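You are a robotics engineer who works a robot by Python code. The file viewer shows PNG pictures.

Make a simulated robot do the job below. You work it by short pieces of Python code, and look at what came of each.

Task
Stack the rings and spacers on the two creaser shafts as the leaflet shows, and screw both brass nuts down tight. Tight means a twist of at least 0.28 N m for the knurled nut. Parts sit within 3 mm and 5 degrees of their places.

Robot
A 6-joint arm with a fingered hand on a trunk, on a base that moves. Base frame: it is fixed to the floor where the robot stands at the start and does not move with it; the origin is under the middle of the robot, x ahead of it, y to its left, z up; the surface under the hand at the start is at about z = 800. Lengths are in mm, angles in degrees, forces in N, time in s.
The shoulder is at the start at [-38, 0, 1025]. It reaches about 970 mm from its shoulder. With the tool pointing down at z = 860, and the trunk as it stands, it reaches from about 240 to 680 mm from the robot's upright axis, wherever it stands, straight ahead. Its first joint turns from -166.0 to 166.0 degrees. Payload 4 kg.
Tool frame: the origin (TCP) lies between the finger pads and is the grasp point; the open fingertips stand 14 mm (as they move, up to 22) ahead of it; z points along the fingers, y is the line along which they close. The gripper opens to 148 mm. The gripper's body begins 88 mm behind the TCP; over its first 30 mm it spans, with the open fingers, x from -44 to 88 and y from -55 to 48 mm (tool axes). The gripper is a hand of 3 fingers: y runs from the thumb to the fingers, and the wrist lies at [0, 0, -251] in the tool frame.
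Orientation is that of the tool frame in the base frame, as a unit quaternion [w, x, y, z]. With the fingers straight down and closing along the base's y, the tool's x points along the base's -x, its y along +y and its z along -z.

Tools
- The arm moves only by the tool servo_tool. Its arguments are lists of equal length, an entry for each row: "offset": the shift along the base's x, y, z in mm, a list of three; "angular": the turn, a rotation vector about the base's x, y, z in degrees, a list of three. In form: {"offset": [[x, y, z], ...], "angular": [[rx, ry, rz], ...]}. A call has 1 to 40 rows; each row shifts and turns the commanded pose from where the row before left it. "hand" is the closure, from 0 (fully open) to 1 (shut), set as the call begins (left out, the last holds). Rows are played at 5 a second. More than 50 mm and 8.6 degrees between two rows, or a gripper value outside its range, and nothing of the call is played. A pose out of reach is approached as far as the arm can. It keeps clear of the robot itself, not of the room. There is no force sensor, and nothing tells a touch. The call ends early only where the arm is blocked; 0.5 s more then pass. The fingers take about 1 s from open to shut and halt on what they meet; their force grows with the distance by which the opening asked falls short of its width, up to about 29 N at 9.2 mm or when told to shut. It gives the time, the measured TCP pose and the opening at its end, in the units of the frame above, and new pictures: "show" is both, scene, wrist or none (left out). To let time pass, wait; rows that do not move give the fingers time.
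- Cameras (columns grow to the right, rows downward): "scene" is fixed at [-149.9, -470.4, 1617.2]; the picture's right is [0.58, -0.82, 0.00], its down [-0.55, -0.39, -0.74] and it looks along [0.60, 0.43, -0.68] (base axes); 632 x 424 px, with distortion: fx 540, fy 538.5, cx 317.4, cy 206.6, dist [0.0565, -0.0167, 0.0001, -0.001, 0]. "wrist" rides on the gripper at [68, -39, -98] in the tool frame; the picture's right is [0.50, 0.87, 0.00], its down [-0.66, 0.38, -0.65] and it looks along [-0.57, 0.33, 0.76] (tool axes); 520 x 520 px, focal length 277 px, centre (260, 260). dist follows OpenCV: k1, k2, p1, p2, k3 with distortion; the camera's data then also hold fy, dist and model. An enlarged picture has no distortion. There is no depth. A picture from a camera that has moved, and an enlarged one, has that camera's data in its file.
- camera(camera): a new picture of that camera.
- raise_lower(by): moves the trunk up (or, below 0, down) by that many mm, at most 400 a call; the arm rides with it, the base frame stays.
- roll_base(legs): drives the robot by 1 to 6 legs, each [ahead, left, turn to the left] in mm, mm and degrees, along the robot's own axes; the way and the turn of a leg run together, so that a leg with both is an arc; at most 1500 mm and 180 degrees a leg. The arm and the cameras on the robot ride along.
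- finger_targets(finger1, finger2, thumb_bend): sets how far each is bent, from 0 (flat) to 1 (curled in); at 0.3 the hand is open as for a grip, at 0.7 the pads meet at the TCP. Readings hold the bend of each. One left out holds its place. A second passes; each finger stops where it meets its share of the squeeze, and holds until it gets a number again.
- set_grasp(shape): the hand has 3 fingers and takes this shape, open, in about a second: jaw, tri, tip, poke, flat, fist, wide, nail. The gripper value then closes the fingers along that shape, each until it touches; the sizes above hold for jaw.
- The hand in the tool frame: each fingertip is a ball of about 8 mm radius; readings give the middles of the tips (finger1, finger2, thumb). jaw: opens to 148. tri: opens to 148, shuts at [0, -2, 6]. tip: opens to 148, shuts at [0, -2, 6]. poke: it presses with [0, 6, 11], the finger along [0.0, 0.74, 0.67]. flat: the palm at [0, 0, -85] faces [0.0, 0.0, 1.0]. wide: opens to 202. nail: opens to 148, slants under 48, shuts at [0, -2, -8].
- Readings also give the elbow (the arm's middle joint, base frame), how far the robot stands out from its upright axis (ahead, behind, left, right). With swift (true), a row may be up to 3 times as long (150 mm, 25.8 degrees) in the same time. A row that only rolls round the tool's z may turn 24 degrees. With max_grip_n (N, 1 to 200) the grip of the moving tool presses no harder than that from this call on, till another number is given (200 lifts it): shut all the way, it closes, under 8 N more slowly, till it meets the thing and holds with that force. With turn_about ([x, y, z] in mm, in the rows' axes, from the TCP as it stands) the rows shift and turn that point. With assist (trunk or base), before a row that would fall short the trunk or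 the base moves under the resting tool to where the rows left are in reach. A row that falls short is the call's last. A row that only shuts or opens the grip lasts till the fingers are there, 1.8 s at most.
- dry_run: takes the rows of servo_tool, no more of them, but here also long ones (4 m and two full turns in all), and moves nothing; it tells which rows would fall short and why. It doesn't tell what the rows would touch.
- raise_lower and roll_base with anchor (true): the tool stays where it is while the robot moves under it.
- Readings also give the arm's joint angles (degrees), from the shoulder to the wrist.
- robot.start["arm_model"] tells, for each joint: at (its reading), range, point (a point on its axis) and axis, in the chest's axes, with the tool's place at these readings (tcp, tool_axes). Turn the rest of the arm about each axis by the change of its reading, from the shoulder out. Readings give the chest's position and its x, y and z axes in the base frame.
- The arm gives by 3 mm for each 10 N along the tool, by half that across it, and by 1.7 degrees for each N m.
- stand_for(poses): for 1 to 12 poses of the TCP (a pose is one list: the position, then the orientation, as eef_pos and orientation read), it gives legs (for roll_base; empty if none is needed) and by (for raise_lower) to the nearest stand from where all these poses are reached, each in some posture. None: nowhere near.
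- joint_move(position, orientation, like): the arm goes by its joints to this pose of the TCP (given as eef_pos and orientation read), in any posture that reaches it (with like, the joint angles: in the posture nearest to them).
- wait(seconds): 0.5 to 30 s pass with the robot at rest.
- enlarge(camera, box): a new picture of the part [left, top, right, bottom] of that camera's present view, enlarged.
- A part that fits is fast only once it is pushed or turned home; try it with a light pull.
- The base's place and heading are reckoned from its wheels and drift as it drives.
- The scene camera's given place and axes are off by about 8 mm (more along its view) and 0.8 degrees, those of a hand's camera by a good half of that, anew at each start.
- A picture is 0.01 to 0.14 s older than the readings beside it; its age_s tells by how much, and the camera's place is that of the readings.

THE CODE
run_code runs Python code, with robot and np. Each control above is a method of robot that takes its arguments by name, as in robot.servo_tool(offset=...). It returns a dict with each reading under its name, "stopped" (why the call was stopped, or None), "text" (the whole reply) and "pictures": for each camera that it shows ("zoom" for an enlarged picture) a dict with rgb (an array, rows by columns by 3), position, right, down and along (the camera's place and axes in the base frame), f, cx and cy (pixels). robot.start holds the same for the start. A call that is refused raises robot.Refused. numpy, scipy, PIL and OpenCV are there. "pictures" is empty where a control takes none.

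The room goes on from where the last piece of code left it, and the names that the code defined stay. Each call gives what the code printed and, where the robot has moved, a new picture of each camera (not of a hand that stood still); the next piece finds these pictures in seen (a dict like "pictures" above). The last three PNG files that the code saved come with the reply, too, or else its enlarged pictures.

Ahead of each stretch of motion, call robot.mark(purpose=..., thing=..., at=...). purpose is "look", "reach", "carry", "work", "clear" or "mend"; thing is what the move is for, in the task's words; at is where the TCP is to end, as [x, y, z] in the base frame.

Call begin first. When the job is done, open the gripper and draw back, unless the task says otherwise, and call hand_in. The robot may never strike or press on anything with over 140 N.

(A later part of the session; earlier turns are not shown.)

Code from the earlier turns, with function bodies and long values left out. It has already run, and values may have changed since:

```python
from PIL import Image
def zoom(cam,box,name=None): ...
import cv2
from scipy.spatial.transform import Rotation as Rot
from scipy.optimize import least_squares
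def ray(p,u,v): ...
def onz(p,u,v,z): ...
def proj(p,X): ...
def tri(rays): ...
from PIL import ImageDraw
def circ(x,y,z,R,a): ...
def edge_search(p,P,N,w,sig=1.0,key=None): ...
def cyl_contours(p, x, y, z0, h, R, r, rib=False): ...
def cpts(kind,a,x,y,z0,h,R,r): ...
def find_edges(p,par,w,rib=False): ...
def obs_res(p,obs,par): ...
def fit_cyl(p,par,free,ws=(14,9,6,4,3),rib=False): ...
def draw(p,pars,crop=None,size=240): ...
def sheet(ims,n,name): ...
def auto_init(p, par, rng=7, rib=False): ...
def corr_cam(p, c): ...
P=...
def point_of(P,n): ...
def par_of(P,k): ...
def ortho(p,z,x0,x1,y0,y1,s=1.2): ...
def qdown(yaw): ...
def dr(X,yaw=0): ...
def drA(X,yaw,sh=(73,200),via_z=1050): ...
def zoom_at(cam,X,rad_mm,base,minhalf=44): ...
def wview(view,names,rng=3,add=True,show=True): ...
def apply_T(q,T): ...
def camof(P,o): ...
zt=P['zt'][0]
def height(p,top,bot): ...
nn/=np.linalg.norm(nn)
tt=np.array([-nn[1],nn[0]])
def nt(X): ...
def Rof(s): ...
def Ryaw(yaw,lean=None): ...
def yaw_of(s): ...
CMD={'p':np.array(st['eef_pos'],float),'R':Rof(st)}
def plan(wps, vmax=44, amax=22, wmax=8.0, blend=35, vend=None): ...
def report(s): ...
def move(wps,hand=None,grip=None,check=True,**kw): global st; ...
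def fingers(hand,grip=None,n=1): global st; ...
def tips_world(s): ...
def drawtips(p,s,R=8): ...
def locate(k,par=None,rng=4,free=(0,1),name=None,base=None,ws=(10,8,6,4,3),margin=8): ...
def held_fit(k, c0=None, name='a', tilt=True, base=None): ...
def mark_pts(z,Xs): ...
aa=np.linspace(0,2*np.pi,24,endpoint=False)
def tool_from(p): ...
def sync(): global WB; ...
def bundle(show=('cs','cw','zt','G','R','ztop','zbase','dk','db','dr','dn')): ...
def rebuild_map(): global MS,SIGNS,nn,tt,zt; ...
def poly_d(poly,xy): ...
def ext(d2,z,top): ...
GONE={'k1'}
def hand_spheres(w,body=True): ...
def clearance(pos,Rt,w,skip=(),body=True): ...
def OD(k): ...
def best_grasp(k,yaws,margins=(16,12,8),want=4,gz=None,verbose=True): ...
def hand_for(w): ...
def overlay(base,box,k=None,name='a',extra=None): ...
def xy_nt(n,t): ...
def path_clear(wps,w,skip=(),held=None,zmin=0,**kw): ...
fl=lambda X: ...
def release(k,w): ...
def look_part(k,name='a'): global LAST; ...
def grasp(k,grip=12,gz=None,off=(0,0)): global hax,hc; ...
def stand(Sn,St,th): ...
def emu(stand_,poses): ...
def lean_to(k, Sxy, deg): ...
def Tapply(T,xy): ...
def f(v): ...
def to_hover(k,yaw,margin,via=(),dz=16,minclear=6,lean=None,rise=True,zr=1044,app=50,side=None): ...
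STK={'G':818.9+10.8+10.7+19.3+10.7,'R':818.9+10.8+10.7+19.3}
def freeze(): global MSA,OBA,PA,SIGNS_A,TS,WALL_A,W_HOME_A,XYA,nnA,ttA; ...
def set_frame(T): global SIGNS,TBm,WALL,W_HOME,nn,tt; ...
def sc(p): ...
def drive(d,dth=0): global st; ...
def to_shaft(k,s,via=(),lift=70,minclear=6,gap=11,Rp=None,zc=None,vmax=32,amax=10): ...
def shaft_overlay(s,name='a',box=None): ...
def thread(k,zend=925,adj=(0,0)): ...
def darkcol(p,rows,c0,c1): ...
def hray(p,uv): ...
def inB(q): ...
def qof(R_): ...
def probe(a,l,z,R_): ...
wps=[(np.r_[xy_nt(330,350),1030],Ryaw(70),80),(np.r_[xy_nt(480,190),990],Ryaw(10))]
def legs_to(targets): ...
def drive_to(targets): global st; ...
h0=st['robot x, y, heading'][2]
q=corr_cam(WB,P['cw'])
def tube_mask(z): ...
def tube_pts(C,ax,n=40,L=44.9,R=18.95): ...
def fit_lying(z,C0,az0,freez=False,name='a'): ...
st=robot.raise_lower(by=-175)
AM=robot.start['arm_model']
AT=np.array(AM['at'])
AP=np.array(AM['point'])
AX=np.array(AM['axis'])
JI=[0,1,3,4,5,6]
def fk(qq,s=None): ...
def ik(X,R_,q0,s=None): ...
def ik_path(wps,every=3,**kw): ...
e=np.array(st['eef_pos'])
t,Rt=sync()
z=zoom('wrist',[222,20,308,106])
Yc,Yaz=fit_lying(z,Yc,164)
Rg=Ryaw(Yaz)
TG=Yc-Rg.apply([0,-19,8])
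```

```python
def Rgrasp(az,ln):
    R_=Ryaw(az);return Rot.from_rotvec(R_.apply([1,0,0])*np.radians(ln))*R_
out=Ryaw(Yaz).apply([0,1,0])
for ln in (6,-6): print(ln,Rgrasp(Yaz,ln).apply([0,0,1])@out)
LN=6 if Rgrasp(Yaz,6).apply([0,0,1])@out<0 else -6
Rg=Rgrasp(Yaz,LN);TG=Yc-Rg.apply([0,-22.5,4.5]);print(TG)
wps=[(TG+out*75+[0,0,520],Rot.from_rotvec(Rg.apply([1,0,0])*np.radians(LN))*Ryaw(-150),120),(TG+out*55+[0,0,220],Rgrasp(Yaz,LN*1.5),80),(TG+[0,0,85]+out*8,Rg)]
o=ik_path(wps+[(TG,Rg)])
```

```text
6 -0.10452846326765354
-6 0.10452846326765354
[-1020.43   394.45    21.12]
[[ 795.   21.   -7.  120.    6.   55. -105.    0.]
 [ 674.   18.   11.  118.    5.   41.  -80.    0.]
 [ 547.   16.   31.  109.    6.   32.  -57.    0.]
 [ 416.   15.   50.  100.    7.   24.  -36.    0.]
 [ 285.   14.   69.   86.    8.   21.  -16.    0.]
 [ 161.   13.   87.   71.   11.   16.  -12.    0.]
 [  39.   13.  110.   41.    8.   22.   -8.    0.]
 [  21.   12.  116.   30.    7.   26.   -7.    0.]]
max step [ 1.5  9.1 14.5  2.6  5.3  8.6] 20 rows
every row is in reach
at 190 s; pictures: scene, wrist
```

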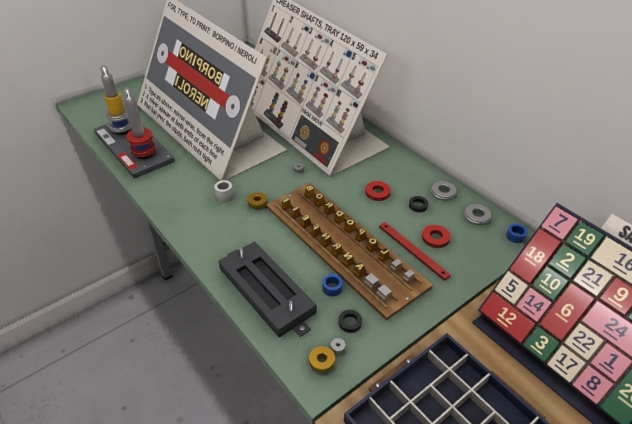

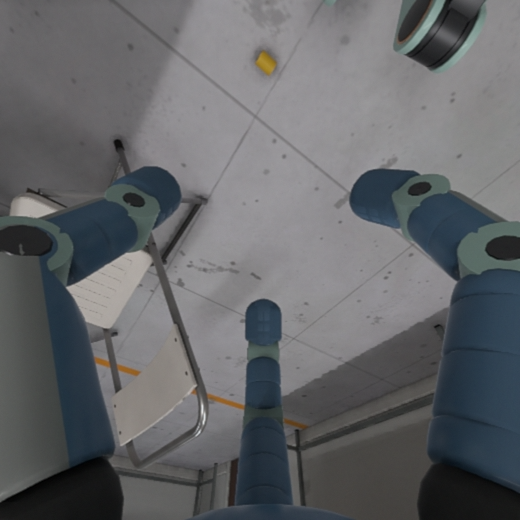

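```python
LN=3;Rg=Rgrasp(Yaz,LN);TG=Yc-Rg.apply([0,-22.5,4.5])
wps=[(TG+out*75+[0,0,520],Rot.from_rotvec(Rg.apply([1,0,0])*np.radians(6))*Ryaw(-150),120),(TG+out*55+[0,0,220],Rgrasp(Yaz,9),80),(TG+[0,0,75]+out*6,Rgrasp(Yaz,5))]
move(wps,hand=hand_for(52),grip=200,vmax=40,amax=14)
st=robot.finger_targets(finger1=0.646,finger2=0.646,thumb_bend=0.42);print(st['fingertips'],st['bend'],st['joint angles'])
t,Rt=sync();print(t-CMD['p'])
z=zoom_at('wrist',Yc,42,WB);Y2,az2=fit_lying(z,Yc,Yaz,freez=True,name='b');Yc,Yaz=fit_lying(z,Yc,Yaz)
```

```text
t 194.6 pos [-1022.3, 387.5, 96.3] err [-0.25 -1.32 -1.02] rot err [ 0.19 -0.13  0.09] w 52.3 stopped None
[[17.2, 9.9, 5.3], [-17.1, 9.5, 5.6], [-0.1, -59.8, 6.5]] [0.64, 0.64, 0.43] [12.9, 96.9, 0.0, 62.1, 13.7, 12.7, -14.6]
[ 0.09 -0.8  -0.66]
tube [-1014.77   416.97    20.45] az 163.4 res 1.46
tube [-1015.03   417.13    19.  ] az 163.8 res 1.18
at 195 s; pictures: scene, wrist, b.png, a.png
```

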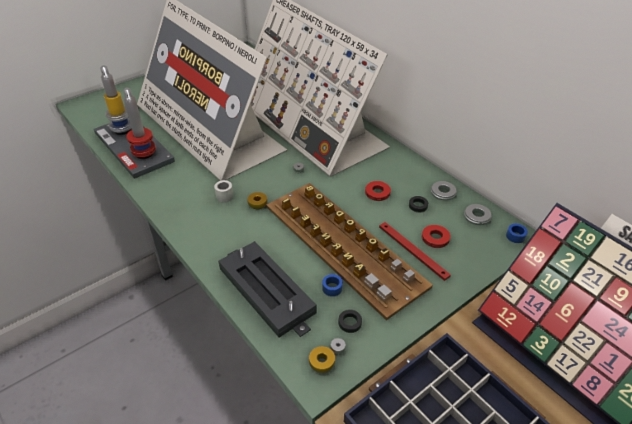

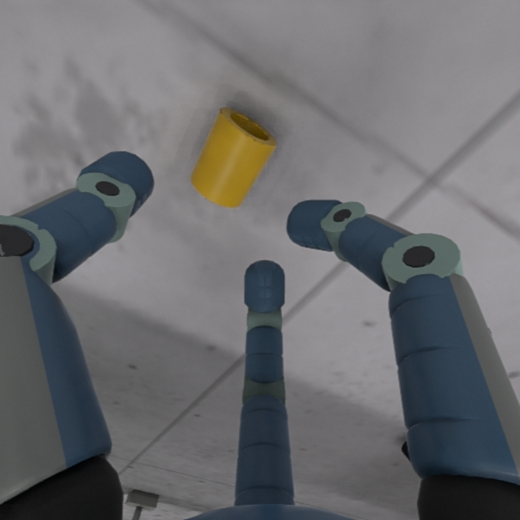

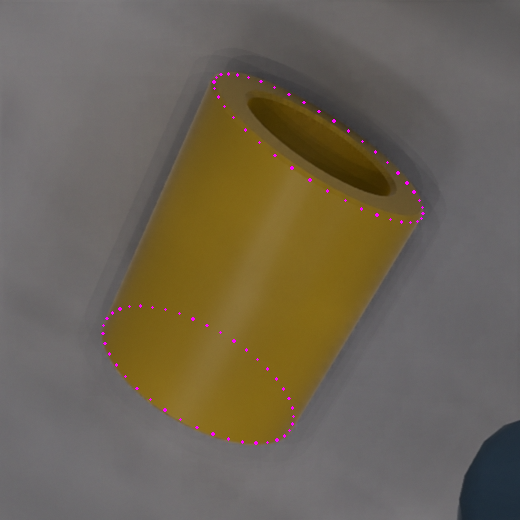

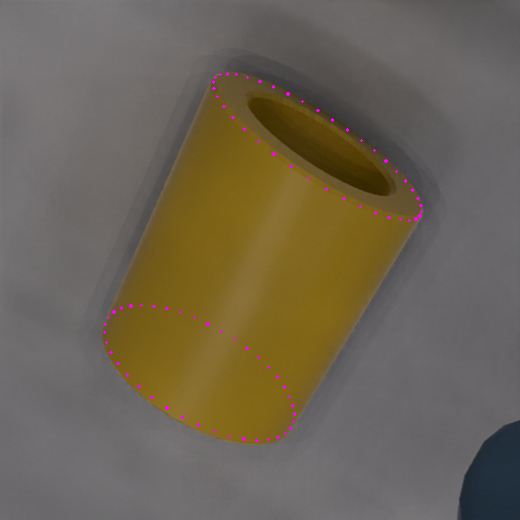

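```python
Yc=0.5*(Yc+Y2);Yaz=163.6;Rg=Rgrasp(Yaz,3);TG=Yc-Rg.apply([0,-22,4])-0.5*(t-CMD['p']);print(TG)
move([(TG+[0,0,40],Rg,12),(TG,Rg)],vmax=20,amax=7)
t,Rt=sync();print(st['joint angles'])
z=zoom_at('wrist',Yc,40,WB);Y3,az3=fit_lying(z,Yc,Yaz,freez=True,name='a');print('tool',Rt.inv().apply(Y3-t))
```

```text
[-1021.21   396.18    22.9 ]
t 197.1 pos [-1019.7, 396.3, 21.9] err [ 1.51  0.12 -1.  ] rot err [ 0.27  0.16 -0.05] w 56.2 stopped None
[12.6, 112.9, 0.0, 38.7, 9.3, 18.0, -9.1]
tube [-1013.9    417.48    21.78] az 163.7 res 1.14
tool [  0.01 -21.78   2.81]
at 197 s; pictures: scene, wrist, a.png
```

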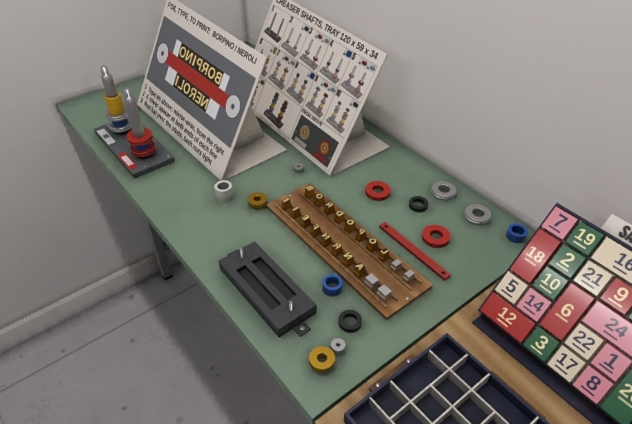

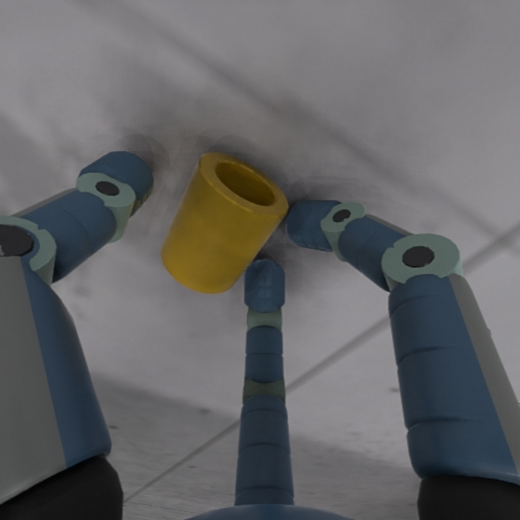

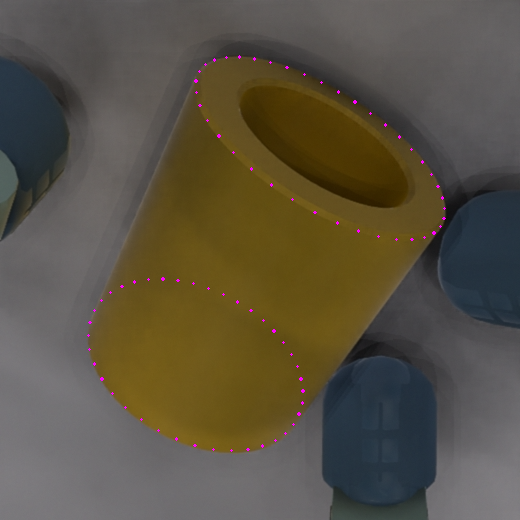

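```python
st=robot.finger_targets(finger1=0.662,finger2=0.662,thumb_bend=0.548);print(st['fingertips'],st['bend'],st['gripper_width'])
def tube_in_tool(C0,ax0,name='a'):
    # edge fit of the side-held tube in the tool frame (near end face circles + side lines + far end)
    t,Rt=sync();z=zoom_at('wrist',t+Rt.apply(C0),36,WB);q=corr_cam(z,P['cw']);Mi=Rt.inv().as_matrix();o=dict(q);o['position']=Mi@(q['position']-t)
    for kk in('right','down','along'): o[kk]=Mi@q[kk]
    L,R,r=44.9,18.95,12.8
    def model(v):
        C=v[:3];ax=np.array([1,np.tan(np.radians(v[3])),np.tan(np.radians(v[4]))]);ax/=np.linalg.norm(ax)
        d=o['position']-C;e1=d-ax*(d@ax);D=np.linalg.norm(e1);e1/=D;e2=np.cross(ax,e1);a=np.linspace(0,2*np.pi,40,endpoint=False)
        ring=lambda rr,aa_,s:C+ax*s+rr*(np.outer(np.cos(aa_),e1)+np.outer(np.sin(aa_),e2))
        tang=lambda aa_:-np.outer(np.sin(aa_),e1)+np.outer(np.cos(aa_),e2)
        a0=np.arccos(R/D);ab=np.linspace(a0+.15,2*np.pi-a0-.15,20);af=np.linspace(-a0+.15,a0-.15,24);ss=np.linspace(-L/2+2,L/2-2,16)
        X=[ring(R-.2,ab,L/2-.2),ring(r+.3,a,L/2-.3),ring(R-.2,af,-L/2+.2)]+[np.vstack([ring(R,np.array([sg*a0]),s) for s in ss]) for sg in(1,-1)]
        T=[tang(ab),tang(a),tang(af)]+[np.tile(ax,(16,1))]*2
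        return np.vstack(X),np.vstack(T),ax
    v=np.r_[C0,np.degrees(np.arctan(ax0[1]/ax0[0])),np.degrees(np.arctan(ax0[2]/ax0[0]))]
    for w in (34,24,16,10,6,4,3):
        X,T,_=model(v);Pp=proj(o,X);Tt=proj(o,X+T*.01)-Pp;Tt/=np.linalg.norm(Tt,axis=1)[:,None];N=np.stack([Tt[:,1],-Tt[:,0]],1)
        E,g=edge_search(o,Pp,N,w);ok=g>1.5
        s=least_squares(lambda u:((proj(o,model(u)[0])-E)*N).sum(1)[ok],v,loss='cauchy',f_scale=max(w/5,.7));v=s.x
    im=Image.fromarray(z['rgb']).copy();d=ImageDraw.Draw(im)
    for u,w_ in proj(o,model(v)[0]): d.ellipse([u-1,w_-1,u+1,w_+1],fill=(255,0,255))
    im.save(name+'.png');print('tube in tool',v,'res',round(float(np.median(np.abs(s.fun))),2));return v[:3],model(v)[2]
tc,tax=tube_in_tool(np.array([0,-19,4.]),[1,0,0],'a')
move([(CMD['p']+[0,0,25],CMD['R'])],vmax=10,amax=4);print(st['fingertips'])
tc2,tax2=tube_in_tool(tc,tax,'b')
```

```text
[[14.2, 9.2, 5.6], [-13.7, 9.1, 6.8], [-0.3, -38.4, 6.0]] [0.65, 0.65, 0.54] 34.5
tube in tool [  0.67 -14.81   0.34   0.25   1.97] res 0.46
t 199.5 pos [-1020.7, 396.3, 46.9] err [ 0.51  0.12 -1.  ] rot err [ 0.14  0.07 -0.05] w 34.3 stopped None
[[13.2, 9.1, 7.0], [-13.7, 9.1, 6.8], [-0.3, -38.4, 6.0]]
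tube in tool [  0.59 -15.07   0.54   0.5    2.84] res 0.48
at 200 s; pictures: scene, wrist, a.png, b.png
```

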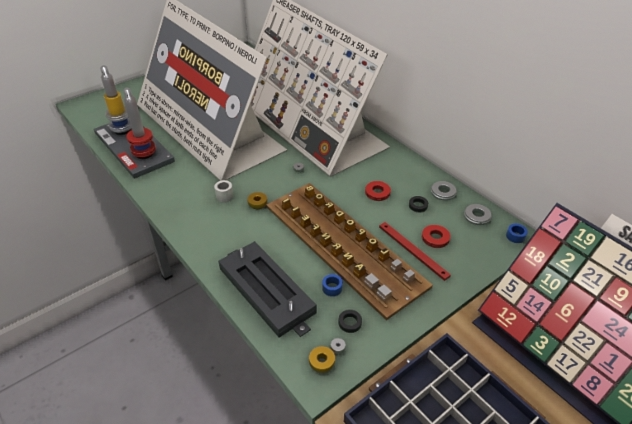

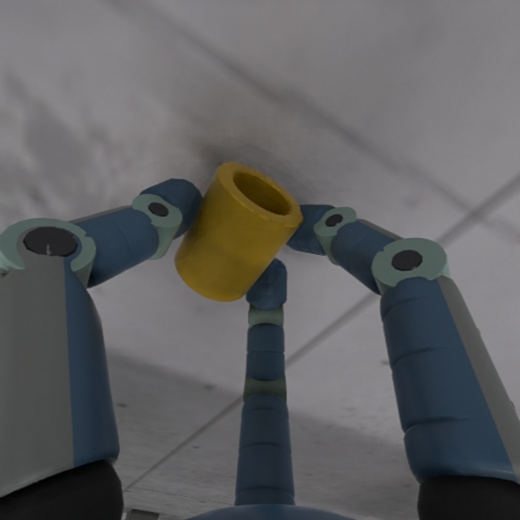

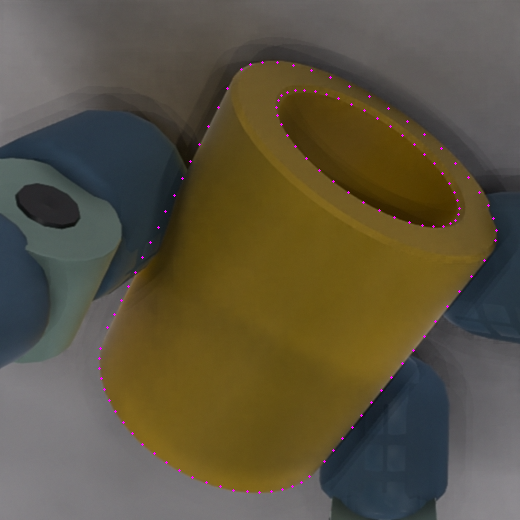

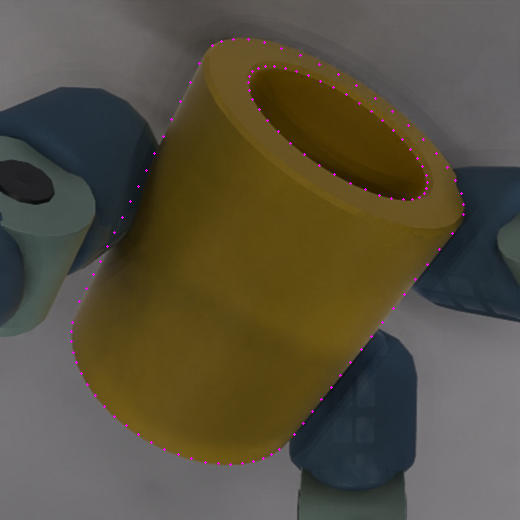

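```python
def Rside(phi):  # tool x up, tool z horizontal at angle phi from n
    zc=np.r_[nn*np.cos(np.radians(phi))+tt*np.sin(np.radians(phi)),0];xc=np.array([0,0,1.]);return Rot.from_matrix(np.stack([xc,np.cross(zc,xc),zc],1))
def fake_state(Sn,St,th):
    Rz=Rot.from_euler('z',th,degrees=True);A=Rz.apply(np.array([[0.9823,0,-.1875],[0,1,0],[.1875,0,.9823]]));return {'chest axes':A,'chest position':np.r_[xy_nt(Sn,St),1025]-30*A[0]}
sC=fake_state(-30,150,15.9)
for phi in (75,90):
    R_=Rside(phi)
    for z_ in (1045,905):
        X=np.r_[P['G'],z_]-R_.apply(tc2)
        print(phi,z_,[ (lambda r:(r[0][JI].round(),round(r[1],1)))(ik(X,R_,q0,sC)) for q0 in ([0,20,0,120,-100,70,0],[0,20,0,120,100,70,0])])
```

```text
75 1045 [(array([  -1.,   13.,  136., -224.,   75.,  -76.]), np.float64(0.0)), (array([ -1.,  13., 136., 136.,  75., -76.]), np.float64(0.0))]
75 905 [(array([  -1.,   37.,  132., -222.,   90.,  -90.]), np.float64(0.0)), (array([ -1.,  37., 132., 138.,  90., -90.]), np.float64(0.0))]
90 1045 [(array([   5.,   17.,  126., -245.,   79.,  -66.]), np.float64(0.0)), (array([  5.,  17., 126., 115.,  79., -66.]), np.float64(0.0))]
90 905 [(array([   5.,   38.,  122., -243.,   87.,  -82.]), np.float64(0.0)), (array([  5.,  38., 122., 117.,  87., -82.]), np.float64(0.0))]
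at 200 s; pictures: none, as the robot has not moved
```

```python
robot.mark(purpose='mend',thing='bring the yellow spacer back to the GROOVE shaft',at=fl(np.r_[P['G'],910]))
ax0=np.array(st['robot x, y, heading'][:2]);h0=st['robot x, y, heading'][2];fw=np.array([np.cos(np.radians(h0-6)),np.sin(np.radians(h0-6))])
wps=[(TG+[0,0,90]+out*12,Rgrasp(Yaz,6),30),(TG+out*55+[0,0,220],Rgrasp(Yaz+6,9),80),(TG+out*75+[0,0,500],Rgrasp(Yaz+30,6),120),(np.r_[ax0+fw*400,815],Ryaw(-122))]
o=ik_path(wps,vmax=32,amax=8,wmax=6)
move(wps,vmax=32,amax=8,wmax=6);print(st['fingertips'])
tc3,tax3=tube_in_tool(tc2,tax2,'a')
assert np.linalg.norm(tc3-tc2)<3
st=robot.raise_lower(by=175);print(st['eef_pos'],st['trunk travel left (down, up)'],st['stopped'],st['fingertips'])
tc3,tax3=tube_in_tool(tc3,tax3,'b')
```

```text
[[ 56.  13. 105.  53.  14.  13. -14.   0.]
 [124.  13.  92.  66.  12.  14. -14.   0.]
 [216.  13.  79.  78.   7.  18. -13.   0.]
 [310.  13.  65.  89.   4.  20. -17.   0.]
 [405.  14.  51. 100.   2.  22. -23.   0.]
 [500.  13.  38. 107.   0.  27. -30.   0.]
 [594.  12.  24. 112.   1.  34. -41.   0.]
 [685.  10.  11. 115.   1.  42. -54.   0.]
 [774.   8.  -0. 114.   2.  53. -65.   0.]
 [815.   7.  -5. 112.   2.  58. -70.   0.]]
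max step [0.8 5.  5.2 1.8 3.7 4.7] 28 rows
every row is in reach
t 205.5 pos [-953.3, 352.2, 815.2] err [ 0.09 -0.9   0.2 ] rot err [-0.06  0.1  -0.  ] w 33.5 stopped None
[[13.2, 9.1, 7.0], [-12.6, 9.0, 5.9], [-0.3, -38.4, 6.0]]
tube in tool [  0.53 -15.13  -0.24   0.41   2.63] res 0.38
[-952.7, 352.1, 987.6] [-175.0, 142.0] None [[13.2, 9.1, 7.0], [-12.6, 9.0, 5.9], [-0.3, -38.4, 6.0]]
tube in tool [  0.53 -15.12  -0.24   0.42   2.61] res 0.47
at 208 s; pictures: scene, wrist, a.png, b.png
```

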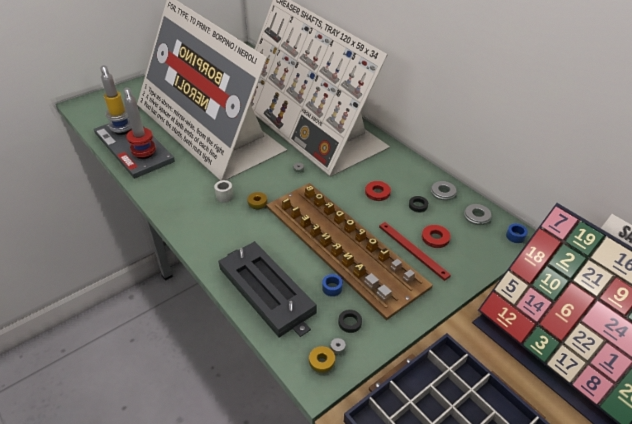

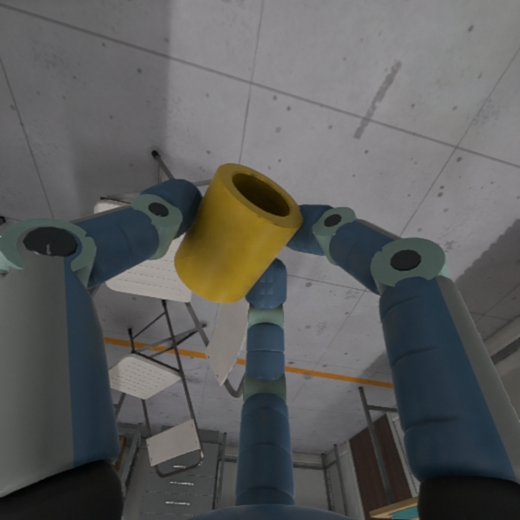

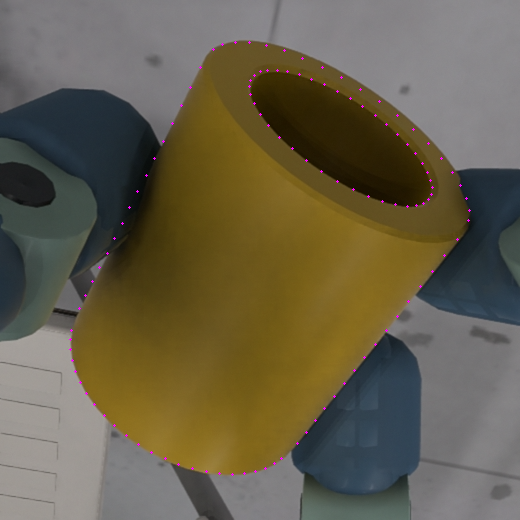

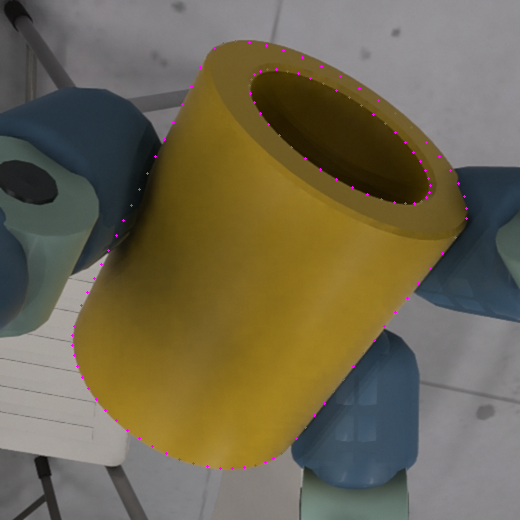

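```python
axC,_=stand(-40,150,15.9)
drive_to([(xy_nt(-400,330),15.9),(axC,15.9)])
tc4,tax4=tube_in_tool(tc3,tax3,'b')
q=corr_cam(WB,P['cw'])
im=Image.fromarray(WB['rgb']).resize((1040,1040),Image.LANCZOS);d=ImageDraw.Draw(im)
for k in ['w','n1','G','R','riv0','riv1']:
    X=np.r_[P[k],{'w':835,'n1':818,'G':995.6,'R':995.6}.get(k,820)];u,v=proj(q,X)[0]*2;d.ellipse([u-3,v-3,u+3,v+3],fill=(0,255,255));print(k,u/2,v/2)
im.save('a.png')
```

```text
[[ 770.  147.  110.]
 [ 251. -343.    0.]]
[53.9, 179.8, 18.8] [  2.2  187.69] [445.9, 271.0, 989.1] None
tube in tool [  0.23 -15.23  -0.81   0.49   2.65] res 0.49
w 210.84173090002596 143.6071772447807
n1 125.95465362921217 133.13257419492078
G 563.4535504513635 364.1567081923114
R 621.3712509103436 414.79867900166255
riv0 377.4873389443737 218.98048808868143
riv1 426.9138556239735 178.57764603768874
at 216 s; pictures: scene, wrist, b.png, a.png
```

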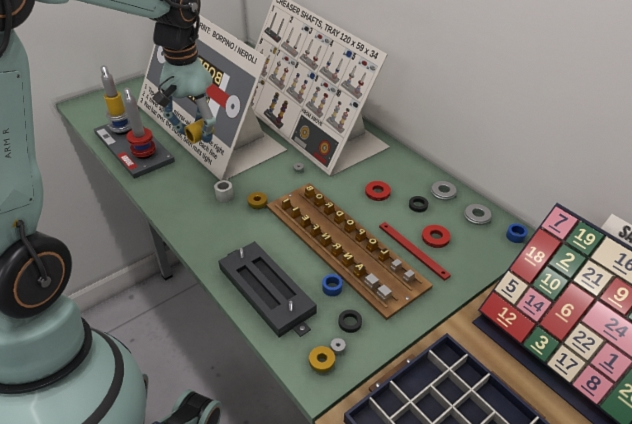

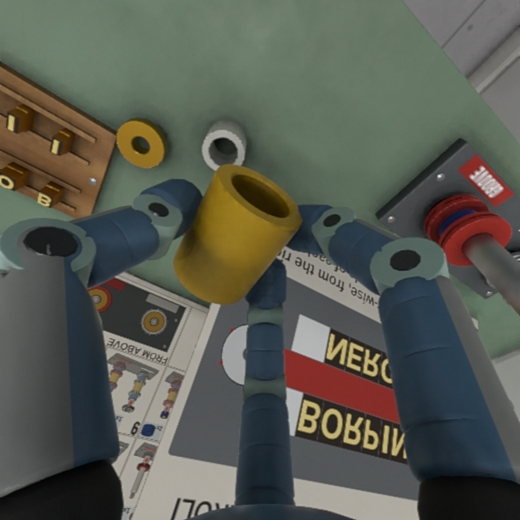

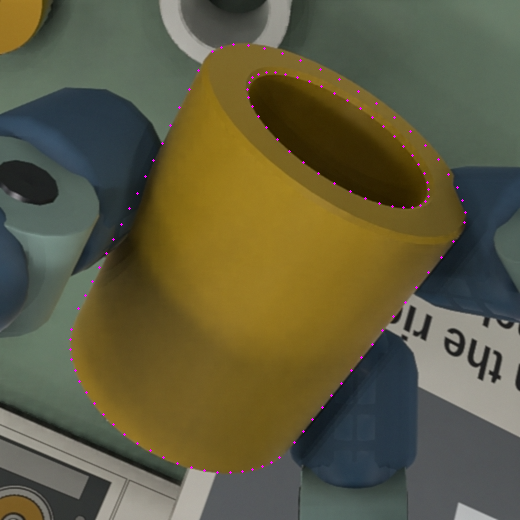

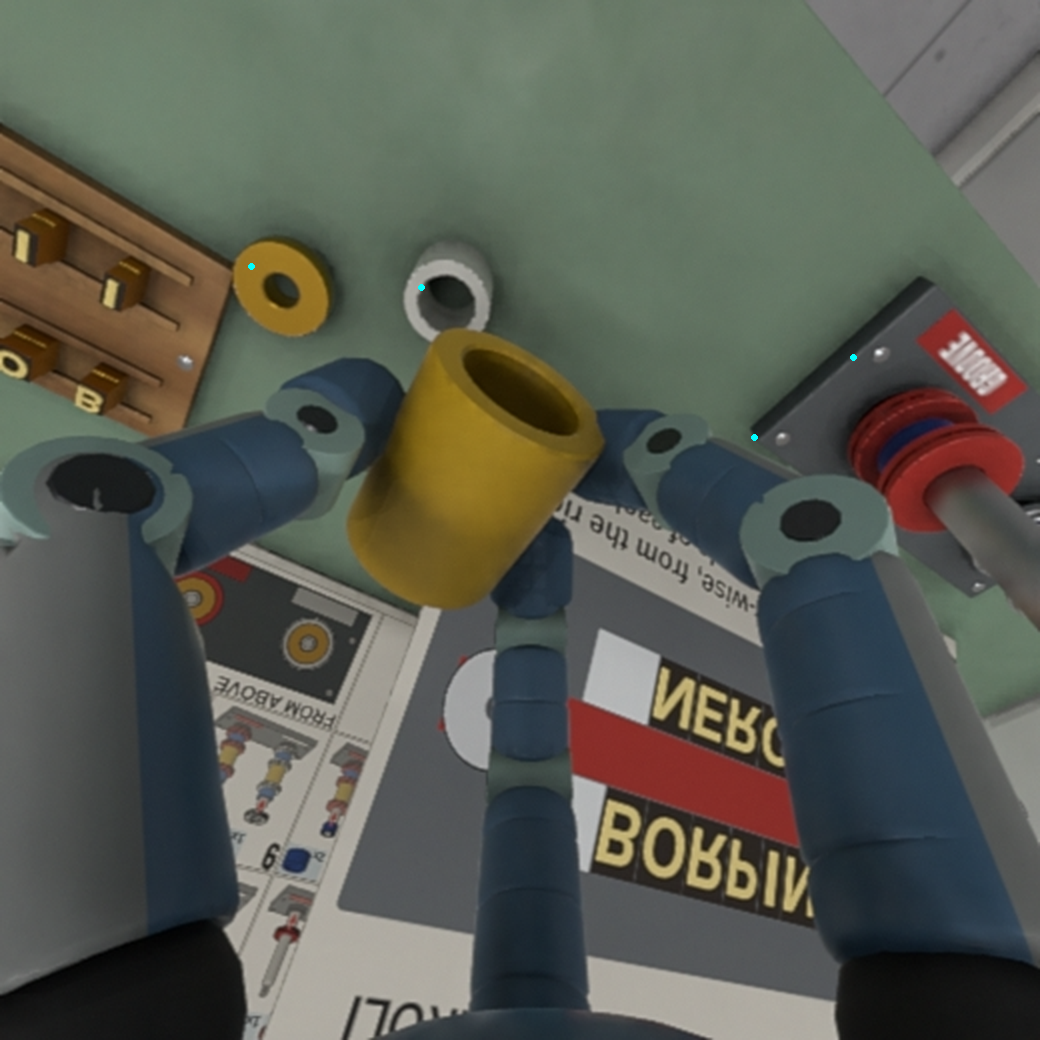

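```python
zp=zoom('wrist',[370,150,460,240]);Image.fromarray(zp['rgb']).save('a.png')
q=corr_cam(WB,P['cw']);mm={}
for k,uv in [('w',(224,150)),('n1',(141,144.5))]:
    h=P['d'+k[0]][0];X=onz(q,*uv,zt+h);p1,e,_,_=locate(k,par=np.r_[X[:2],zt,P['d'+k[0]]],base=WB,rng=3,name='b' if k=='w' else 'c',ws=(8,6,4,3));mm[k]=p1[:2];print(k,p1[:2]-P[k],e)
```

```text
w [ 3.21 12.43] 0.26037898286936806
n1 [ 5.95 14.04] 0.5195850417335262
at 216 s; pictures: a.png, b.png, c.png
```

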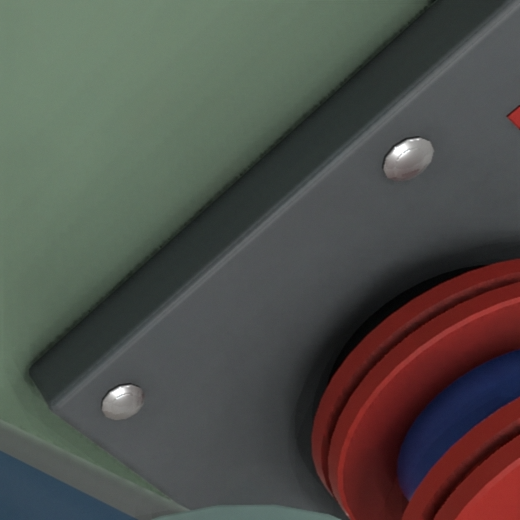

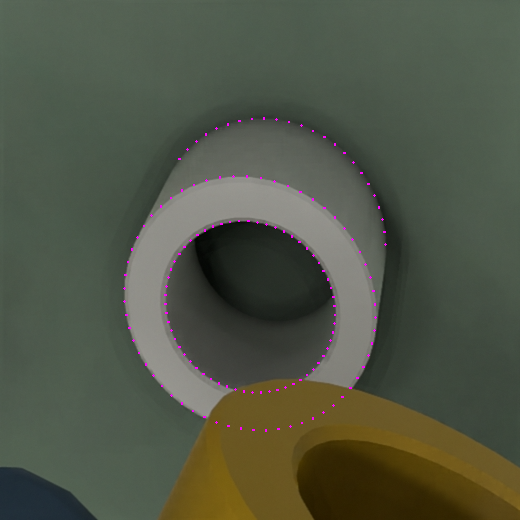

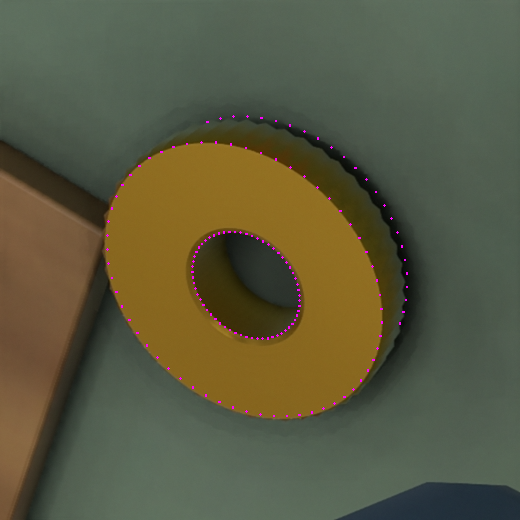

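```python
qp=corr_cam(zp,P['cw']);mm['riv0']=onz(qp,122.5,401,P['zbase'][0]+1)[:2];mm['riv1']=onz(qp,408.5,158,P['zbase'][0]+1)[:2]
for k in('riv0','riv1'): print(k,mm[k]-P[k])
freeze()
sg={'w':1.5,'n1':2.5,'riv0':.7,'riv1':.7}
s=least_squares(lambda v:np.concatenate([(Tapply(v,P[k])-mm[k])/sg[k] for k in mm]),np.zeros(3));print(s.x,s.fun)
set_frame(s.x);print(P['G'],P['R'])
def upright(R_,ax):
    v=np.cross(R_.apply(ax),[0,0,1.]);return Rot.from_rotvec(v/np.linalg.norm(v)*np.arcsin(np.linalg.norm(v)))*R_
Rh=upright(Rside(88),tax4);tc=tc4;tax=tax4
def tcp_for(xy,zbot): return np.r_[xy,zbot+22.45]-Rh.apply(tc)
Xh=tcp_for(P['G']-tt*12,995.6+34)
# path from joint-space blend, so the forearm rolls evenly
q0=np.array(st['joint angles'],float);q1,e=ik(Xh,Rh,[5,17,0,126,115,79,-66]);print(q0,q1.round(),e)
wps=[]
for a in np.linspace(0,1,7)[1:]:
    p_,R_,pts=fk(q0+(q1-q0)*a);print(round(a,2),nt(p_).round(),p_[2].round(),'wrist',nt(pts[5]).round(),pts[5][2].round())
    wps.append((p_,R_))
```

```text
riv0 [-5.15 14.6 ]
riv1 [-6.07 11.92]
[ 2.09 13.08  2.45] [-0.13  0.92  0.11  0.37 -0.17 -0.41  0.2  -0.12]
[449.17 487.28] [478.35 608.25]
[  6.1   2.4   0.  107.    1.2  59.9 -68.9] [ 10.  17.   0. 129. 114.  84. -68.] 9.10632820268536e-06
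0.17 [308. 412.] 965.0 wrist [371. 363.] 1202.0
0.33 [262. 462.] 965.0 wrist [368. 356.] 1166.0
0.5 [242. 510.] 984.0 wrist [363. 348.] 1131.0
0.67 [250. 549.] 1010.0 wrist [354. 338.] 1099.0
0.83 [285. 570.] 1036.0 wrist [343. 328.] 1068.0
1.0 [338. 567.] 1052.0 wrist [329. 317.] 1040.0
at 216 s; pictures: none, as the robot has not moved
```

```python
robot.mark(purpose='carry',thing='yellow spacer to the GROOVE shaft',at=fl(tcp_for(P['G'],885)))
p0=CMD['p'].copy();w2=[]
for a,(p_,R_) in zip(np.linspace(0,1,7)[1:],wps):
    X=p0+(Xh-p0)*a;X[2]=p0[2]+(Xh[2]-p0[2])*min(1,a*1.5);X[:2]=0.5*X[:2]+0.5*p_[:2];w2.append((X,R_,12))
w2[-1]=(Xh,Rh)
kw=dict(vmax=30,amax=8,wmax=6)
o=ik_path(w2,**kw);assert path_clear(w2,45,**kw)>10
move(w2,**kw);print(st['joint angles'],st['fingertips'])
tc,tax=tube_in_tool(tc,tax,'b')
zg=zoom_at('wrist',point_of(P,'Gtop'),15,WB);mark_pts(zg,circ(*point_of(P,'Gtop'),4.9,aa)).save('a.png');print(proj(corr_cam(zg,P['cw']),point_of(P,'Gtop')))
zc=zoom('scene',[60,20,220,160],'c')
```

```text
[[ 991.    6.    3.  106.    3.   61.  -69.    0.]
 [1001.    8.    4.  103.   14.   69.  -69.    0.]
 [1013.   11.    7.  102.   27.   76.  -67.    0.]
 [1026.   13.    9.  103.   41.   80.  -64.    0.]
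 [1038.   14.   11.  106.   55.   83.  -62.    0.]
 [1050.   15.   12.  112.   70.   83.  -61.    0.]
 [1052.   14.   14.  119.   87.   82.  -63.    0.]
 [1052.   12.   16.  126.  105.   83.  -66.    0.]
 [1052.   10.   17.  129.  114.   84.  -68.    0.]]
max step [0.9 0.8 2.5 6.2 3.  1.3] 25 rows
every row is in reach
path clearance (np.float64(10.3), 'G', array([ 457.,  471., 1052.])) 25 rows
t 221.7 pos [462.8, 472.0, 1051.3] err [ 1.55 -0.32 -0.69] rot err [-0.11 -0.11 -0.02] w 32.9 stopped None
[9.7, 16.6, 0.0, 128.6, 114.5, 84.0, -68.0] [[11.8, 8.0, 5.9], [-13.9, 8.8, 6.2], [-0.3, -38.4, 6.0]]
tube in tool [  0.03 -15.54  -1.42   0.97   3.08] res 0.39
[[260.6  261.33]]
at 222 s; pictures: scene, wrist, b.png, a.png, c.png
```

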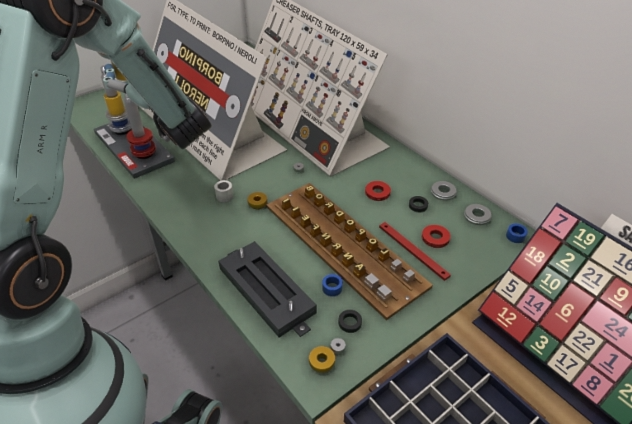

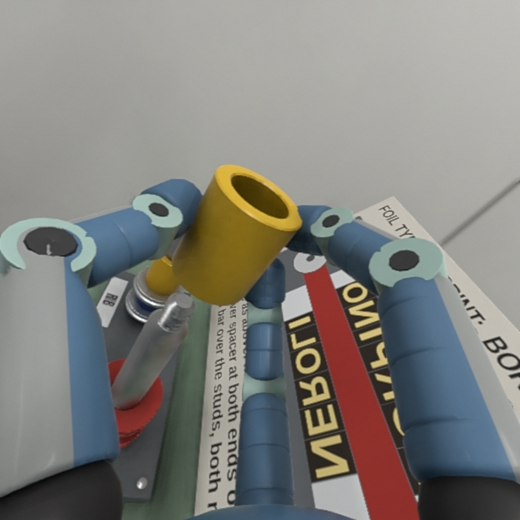

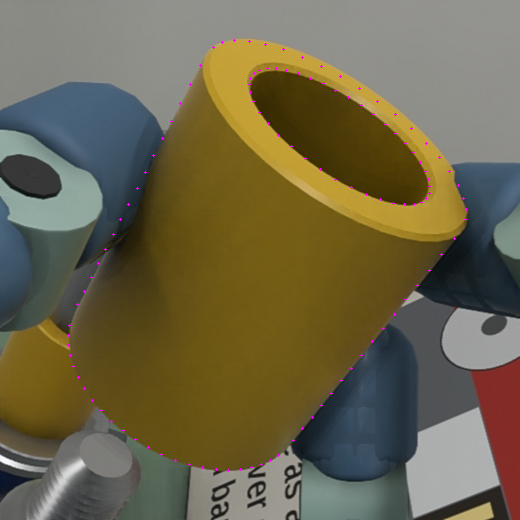

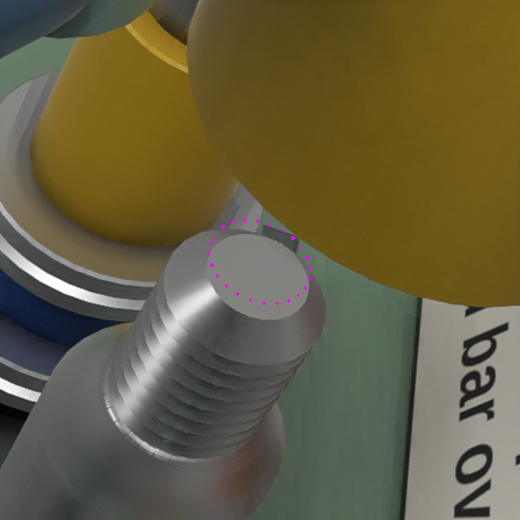

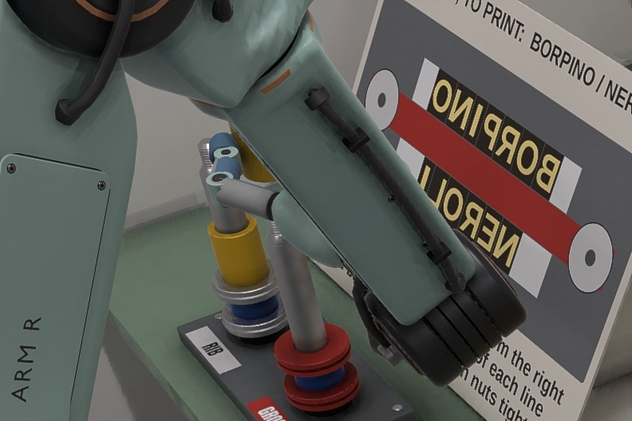

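```python
t,Rt=tool_from(WB);Xg=onz(corr_cam(zg,P['cw']),258,276,995.6);print(Xg[:2]-P['G'],'reading-cmd',t-CMD['p'])
Gt=0.6*Xg[:2]+0.4*P['G']-0.6*(t-CMD['p'])[:2]
Rh=upright(CMD['R'],tax)
wps=[(tcp_for(Gt,1012),Rh,8),(tcp_for(Gt,955),Rh)]
move(wps,vmax=10,amax=4,wmax=3)
t5,ax5=tube_in_tool(tc,tax,'b');print(tool_from(WB)[0]-CMD['p'])
```

```text
[-0.37 -1.81] reading-cmd [2.47 0.6  0.8 ]
t 223.9 pos [463.4, 482.1, 976.0] err [ 0.59 -0.93 -1.76] rot err [-0.11  0.08 -0.03] w 32.9 stopped None
tube in tool [  0.18 -15.66  -1.66   0.96   3.77] res 0.54
[ 0.07 -0.29 -0.02]
at 224 s; pictures: scene, wrist, b.png
```

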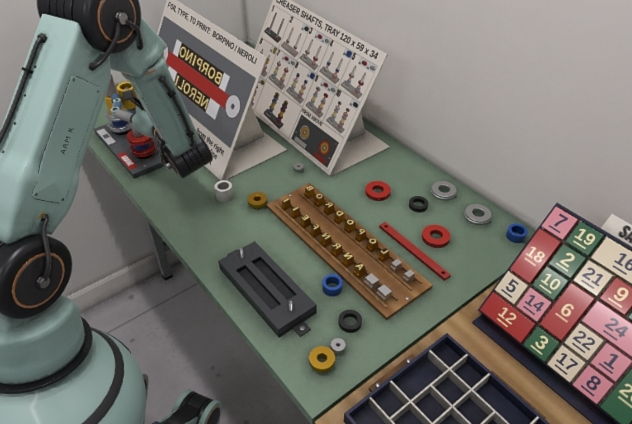

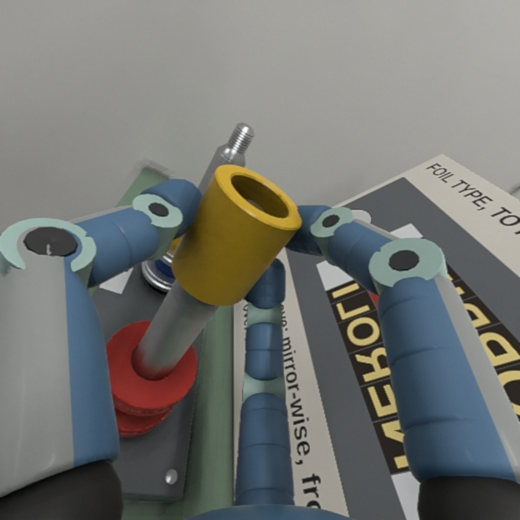

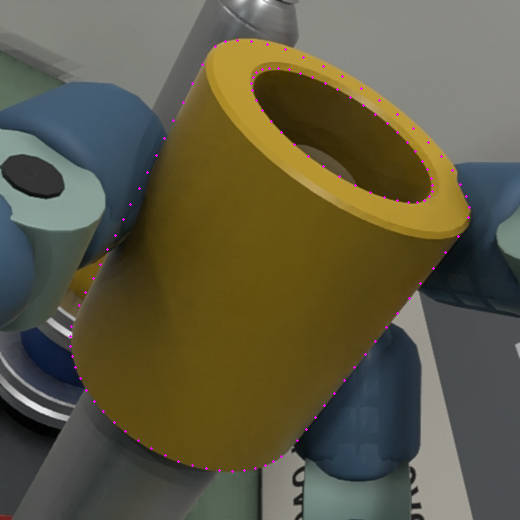

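```python
move([(tcp_for(Gt,897),Rh)],vmax=16,amax=6)
robot.mark(purpose='clear',thing='yellow spacer',at=fl(CMD['p']-Rh.apply([0,0,90])+[0,0,60]))
st=robot.finger_targets(finger1=0.645,finger2=0.645,thumb_bend=0.44);print(st['fingertips'])
sync();Image.fromarray(WB['rgb']).save('a.png');STK['G']+=44.9;GONE.add('y2')
zc=zoom('scene',[70,70,190,180],'c')
```

```text
t 225.4 pos [463.9, 482.6, 918.2] err [ 1.09 -0.43 -1.56] rot err [-0.11  0.08 -0.03] w 33.0 stopped None
[[16.6, 10.0, 5.7], [-16.5, 10.5, 6.0], [0.1, -55.9, 6.0]]
at 227 s; pictures: scene, wrist, a.png, c.png
```

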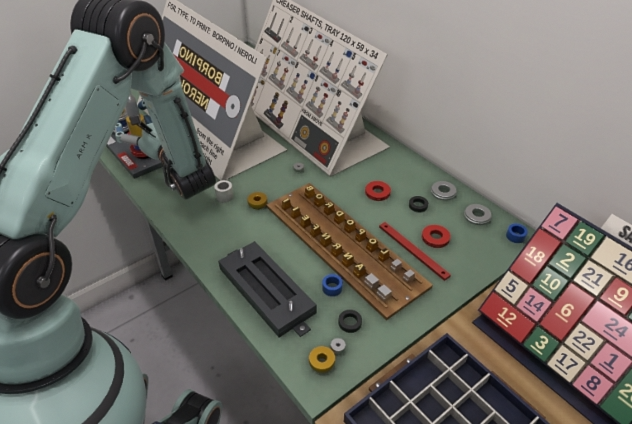

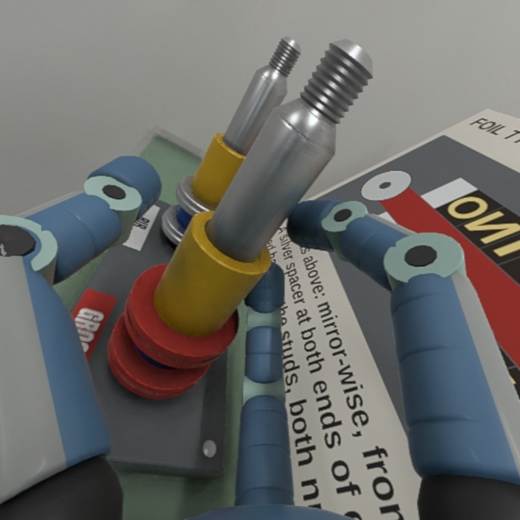

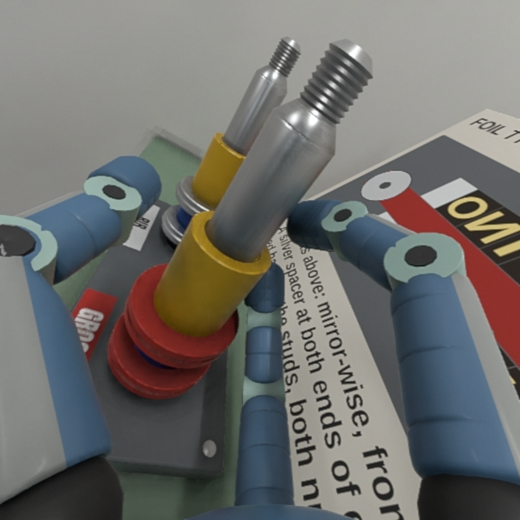

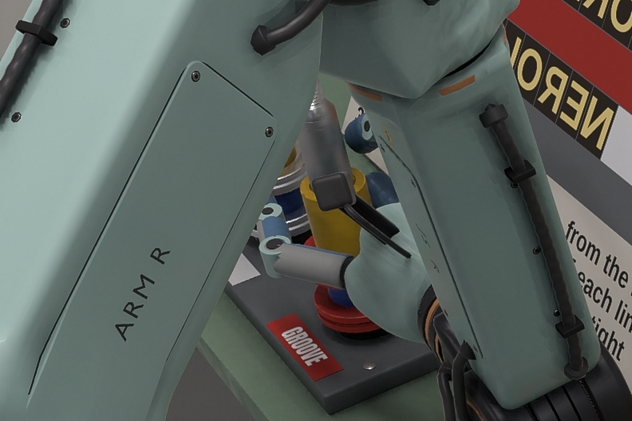

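```python
ORI=P['G']-nn*307.4-tt*581.5
def xy_nt(n,t): return ORI+nn*n+tt*t
def nt(X): return np.array([(np.array(X)[:2]-ORI)@nn,(np.array(X)[:2]-ORI)@tt])
print('ORI',ORI,'shoulder',nt(np.array(st['chest position'])+30*np.array(st['chest axes'][0])),'heading from n',st['robot x, y, heading'][2]-np.degrees(np.arctan2(nn[1],nn[0])))
zs=zoom('wrist',[260,25,400,165]);q=corr_cam(zs,P['cw'])
# rectify onto the vertical plane through the shaft axis, facing the camera
Gx=np.r_[Gt,0];d=Gx-q['position'];d[2]=0;d/=np.linalg.norm(d);e=np.array([d[1],-d[0],0]);s_=16
U,Z=np.meshgrid(np.arange(-20,20,1/s_),np.arange(1002,952,-1/s_));X=Gx+U[...,None]*e+Z[...,None]*np.array([0,0,1.])
uv=proj(q,X.reshape(-1,3)).reshape(U.shape+(2,)).astype(np.float32);im=Image.fromarray(cv2.remap(zs['rgb'],uv[...,0],uv[...,1],cv2.INTER_CUBIC));dr_=ImageDraw.Draw(im)
for z_ in range(955,1001,5): dr_.line([0,(1002-z_)*s_,40,(1002-z_)*s_],fill=(255,0,0));dr_.text((42,(1002-z_)*s_-5),str(z_),fill=(255,0,0))
for u in range(-15,16,5): dr_.line([(u+20)*s_,0,(u+20)*s_,25],fill=(255,0,0))
im.save('a.png');print(q['position'])
```

```text
ORI [13.99 -5.92] shoulder [-36.85 171.62] heading from n 32.361614800339936
[396.65 398.43 979.83]
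at 227 s; pictures: a.png
```

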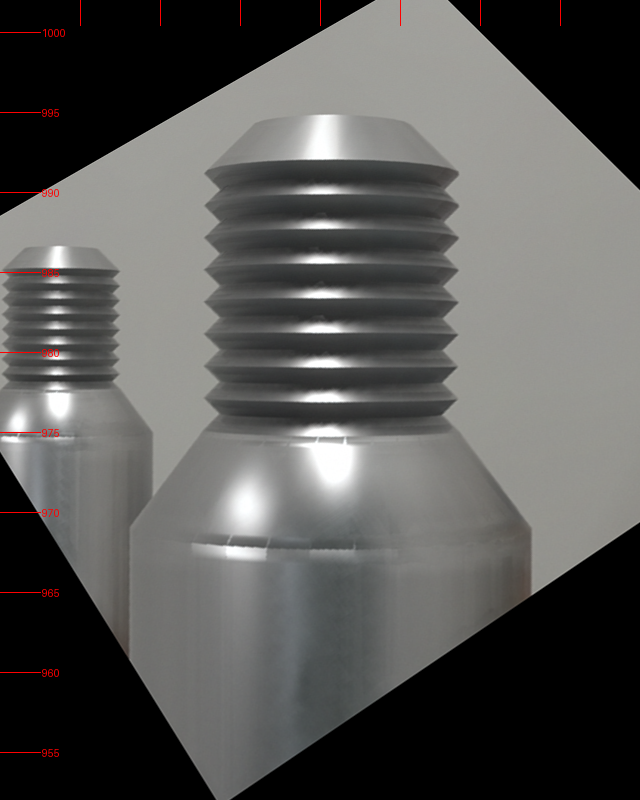

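```python
def side_rect(z,Gxy,z0,z1,s_=6,hw=40,name=None):
    q=corr_cam(z,P['cw']) if 'dist' not in z and abs(z['position'][2]-1617.2)>1 else sc(z)
    Gx=np.r_[Gxy,0];d=Gx-q['position'];d[2]=0;d/=np.linalg.norm(d);e=np.array([d[1],-d[0],0])
    U,Z=np.meshgrid(np.arange(-hw,hw,1/s_),np.arange(z1,z0,-1/s_));X=Gx+U[...,None]*e+Z[...,None]*np.array([0,0,1.])
    uv=proj(q,X.reshape(-1,3)).reshape(U.shape+(2,)).astype(np.float32);im=Image.fromarray(cv2.remap(z['rgb'],uv[...,0],uv[...,1],cv2.INTER_CUBIC));dr_=ImageDraw.Draw(im)
    for z_ in range(int(np.ceil(z0/5))*5,int(z1),5): dr_.line([0,(z1-z_)*s_,20,(z1-z_)*s_],fill=(0,255,255));dr_.text((22,(z1-z_)*s_-5),str(z_),fill=(0,255,255))
    if name: im.save(name+'.png')
    return im
zs=zoom('wrist',[90,190,310,410]);q=corr_cam(zs,P['cw'])
im=Image.fromarray(zs['rgb']).resize((1040,1040),Image.LANCZOS);d=ImageDraw.Draw(im);a=np.linspace(0,2*np.pi,70)
for z_,R_ in [(921,19),(875,19),(875,28.5),(863,28.5),(843,28.5),(831,28.5)]:
    for u,v in proj(q,circ(*Gt,z_-1.3,R_,a))*2: d.ellipse([u-1.3,v-1.3,u+1.3,v+1.3],fill=(0,255,255))
im.save('a.png')
```

```text
at 227 s; pictures: a.png
```

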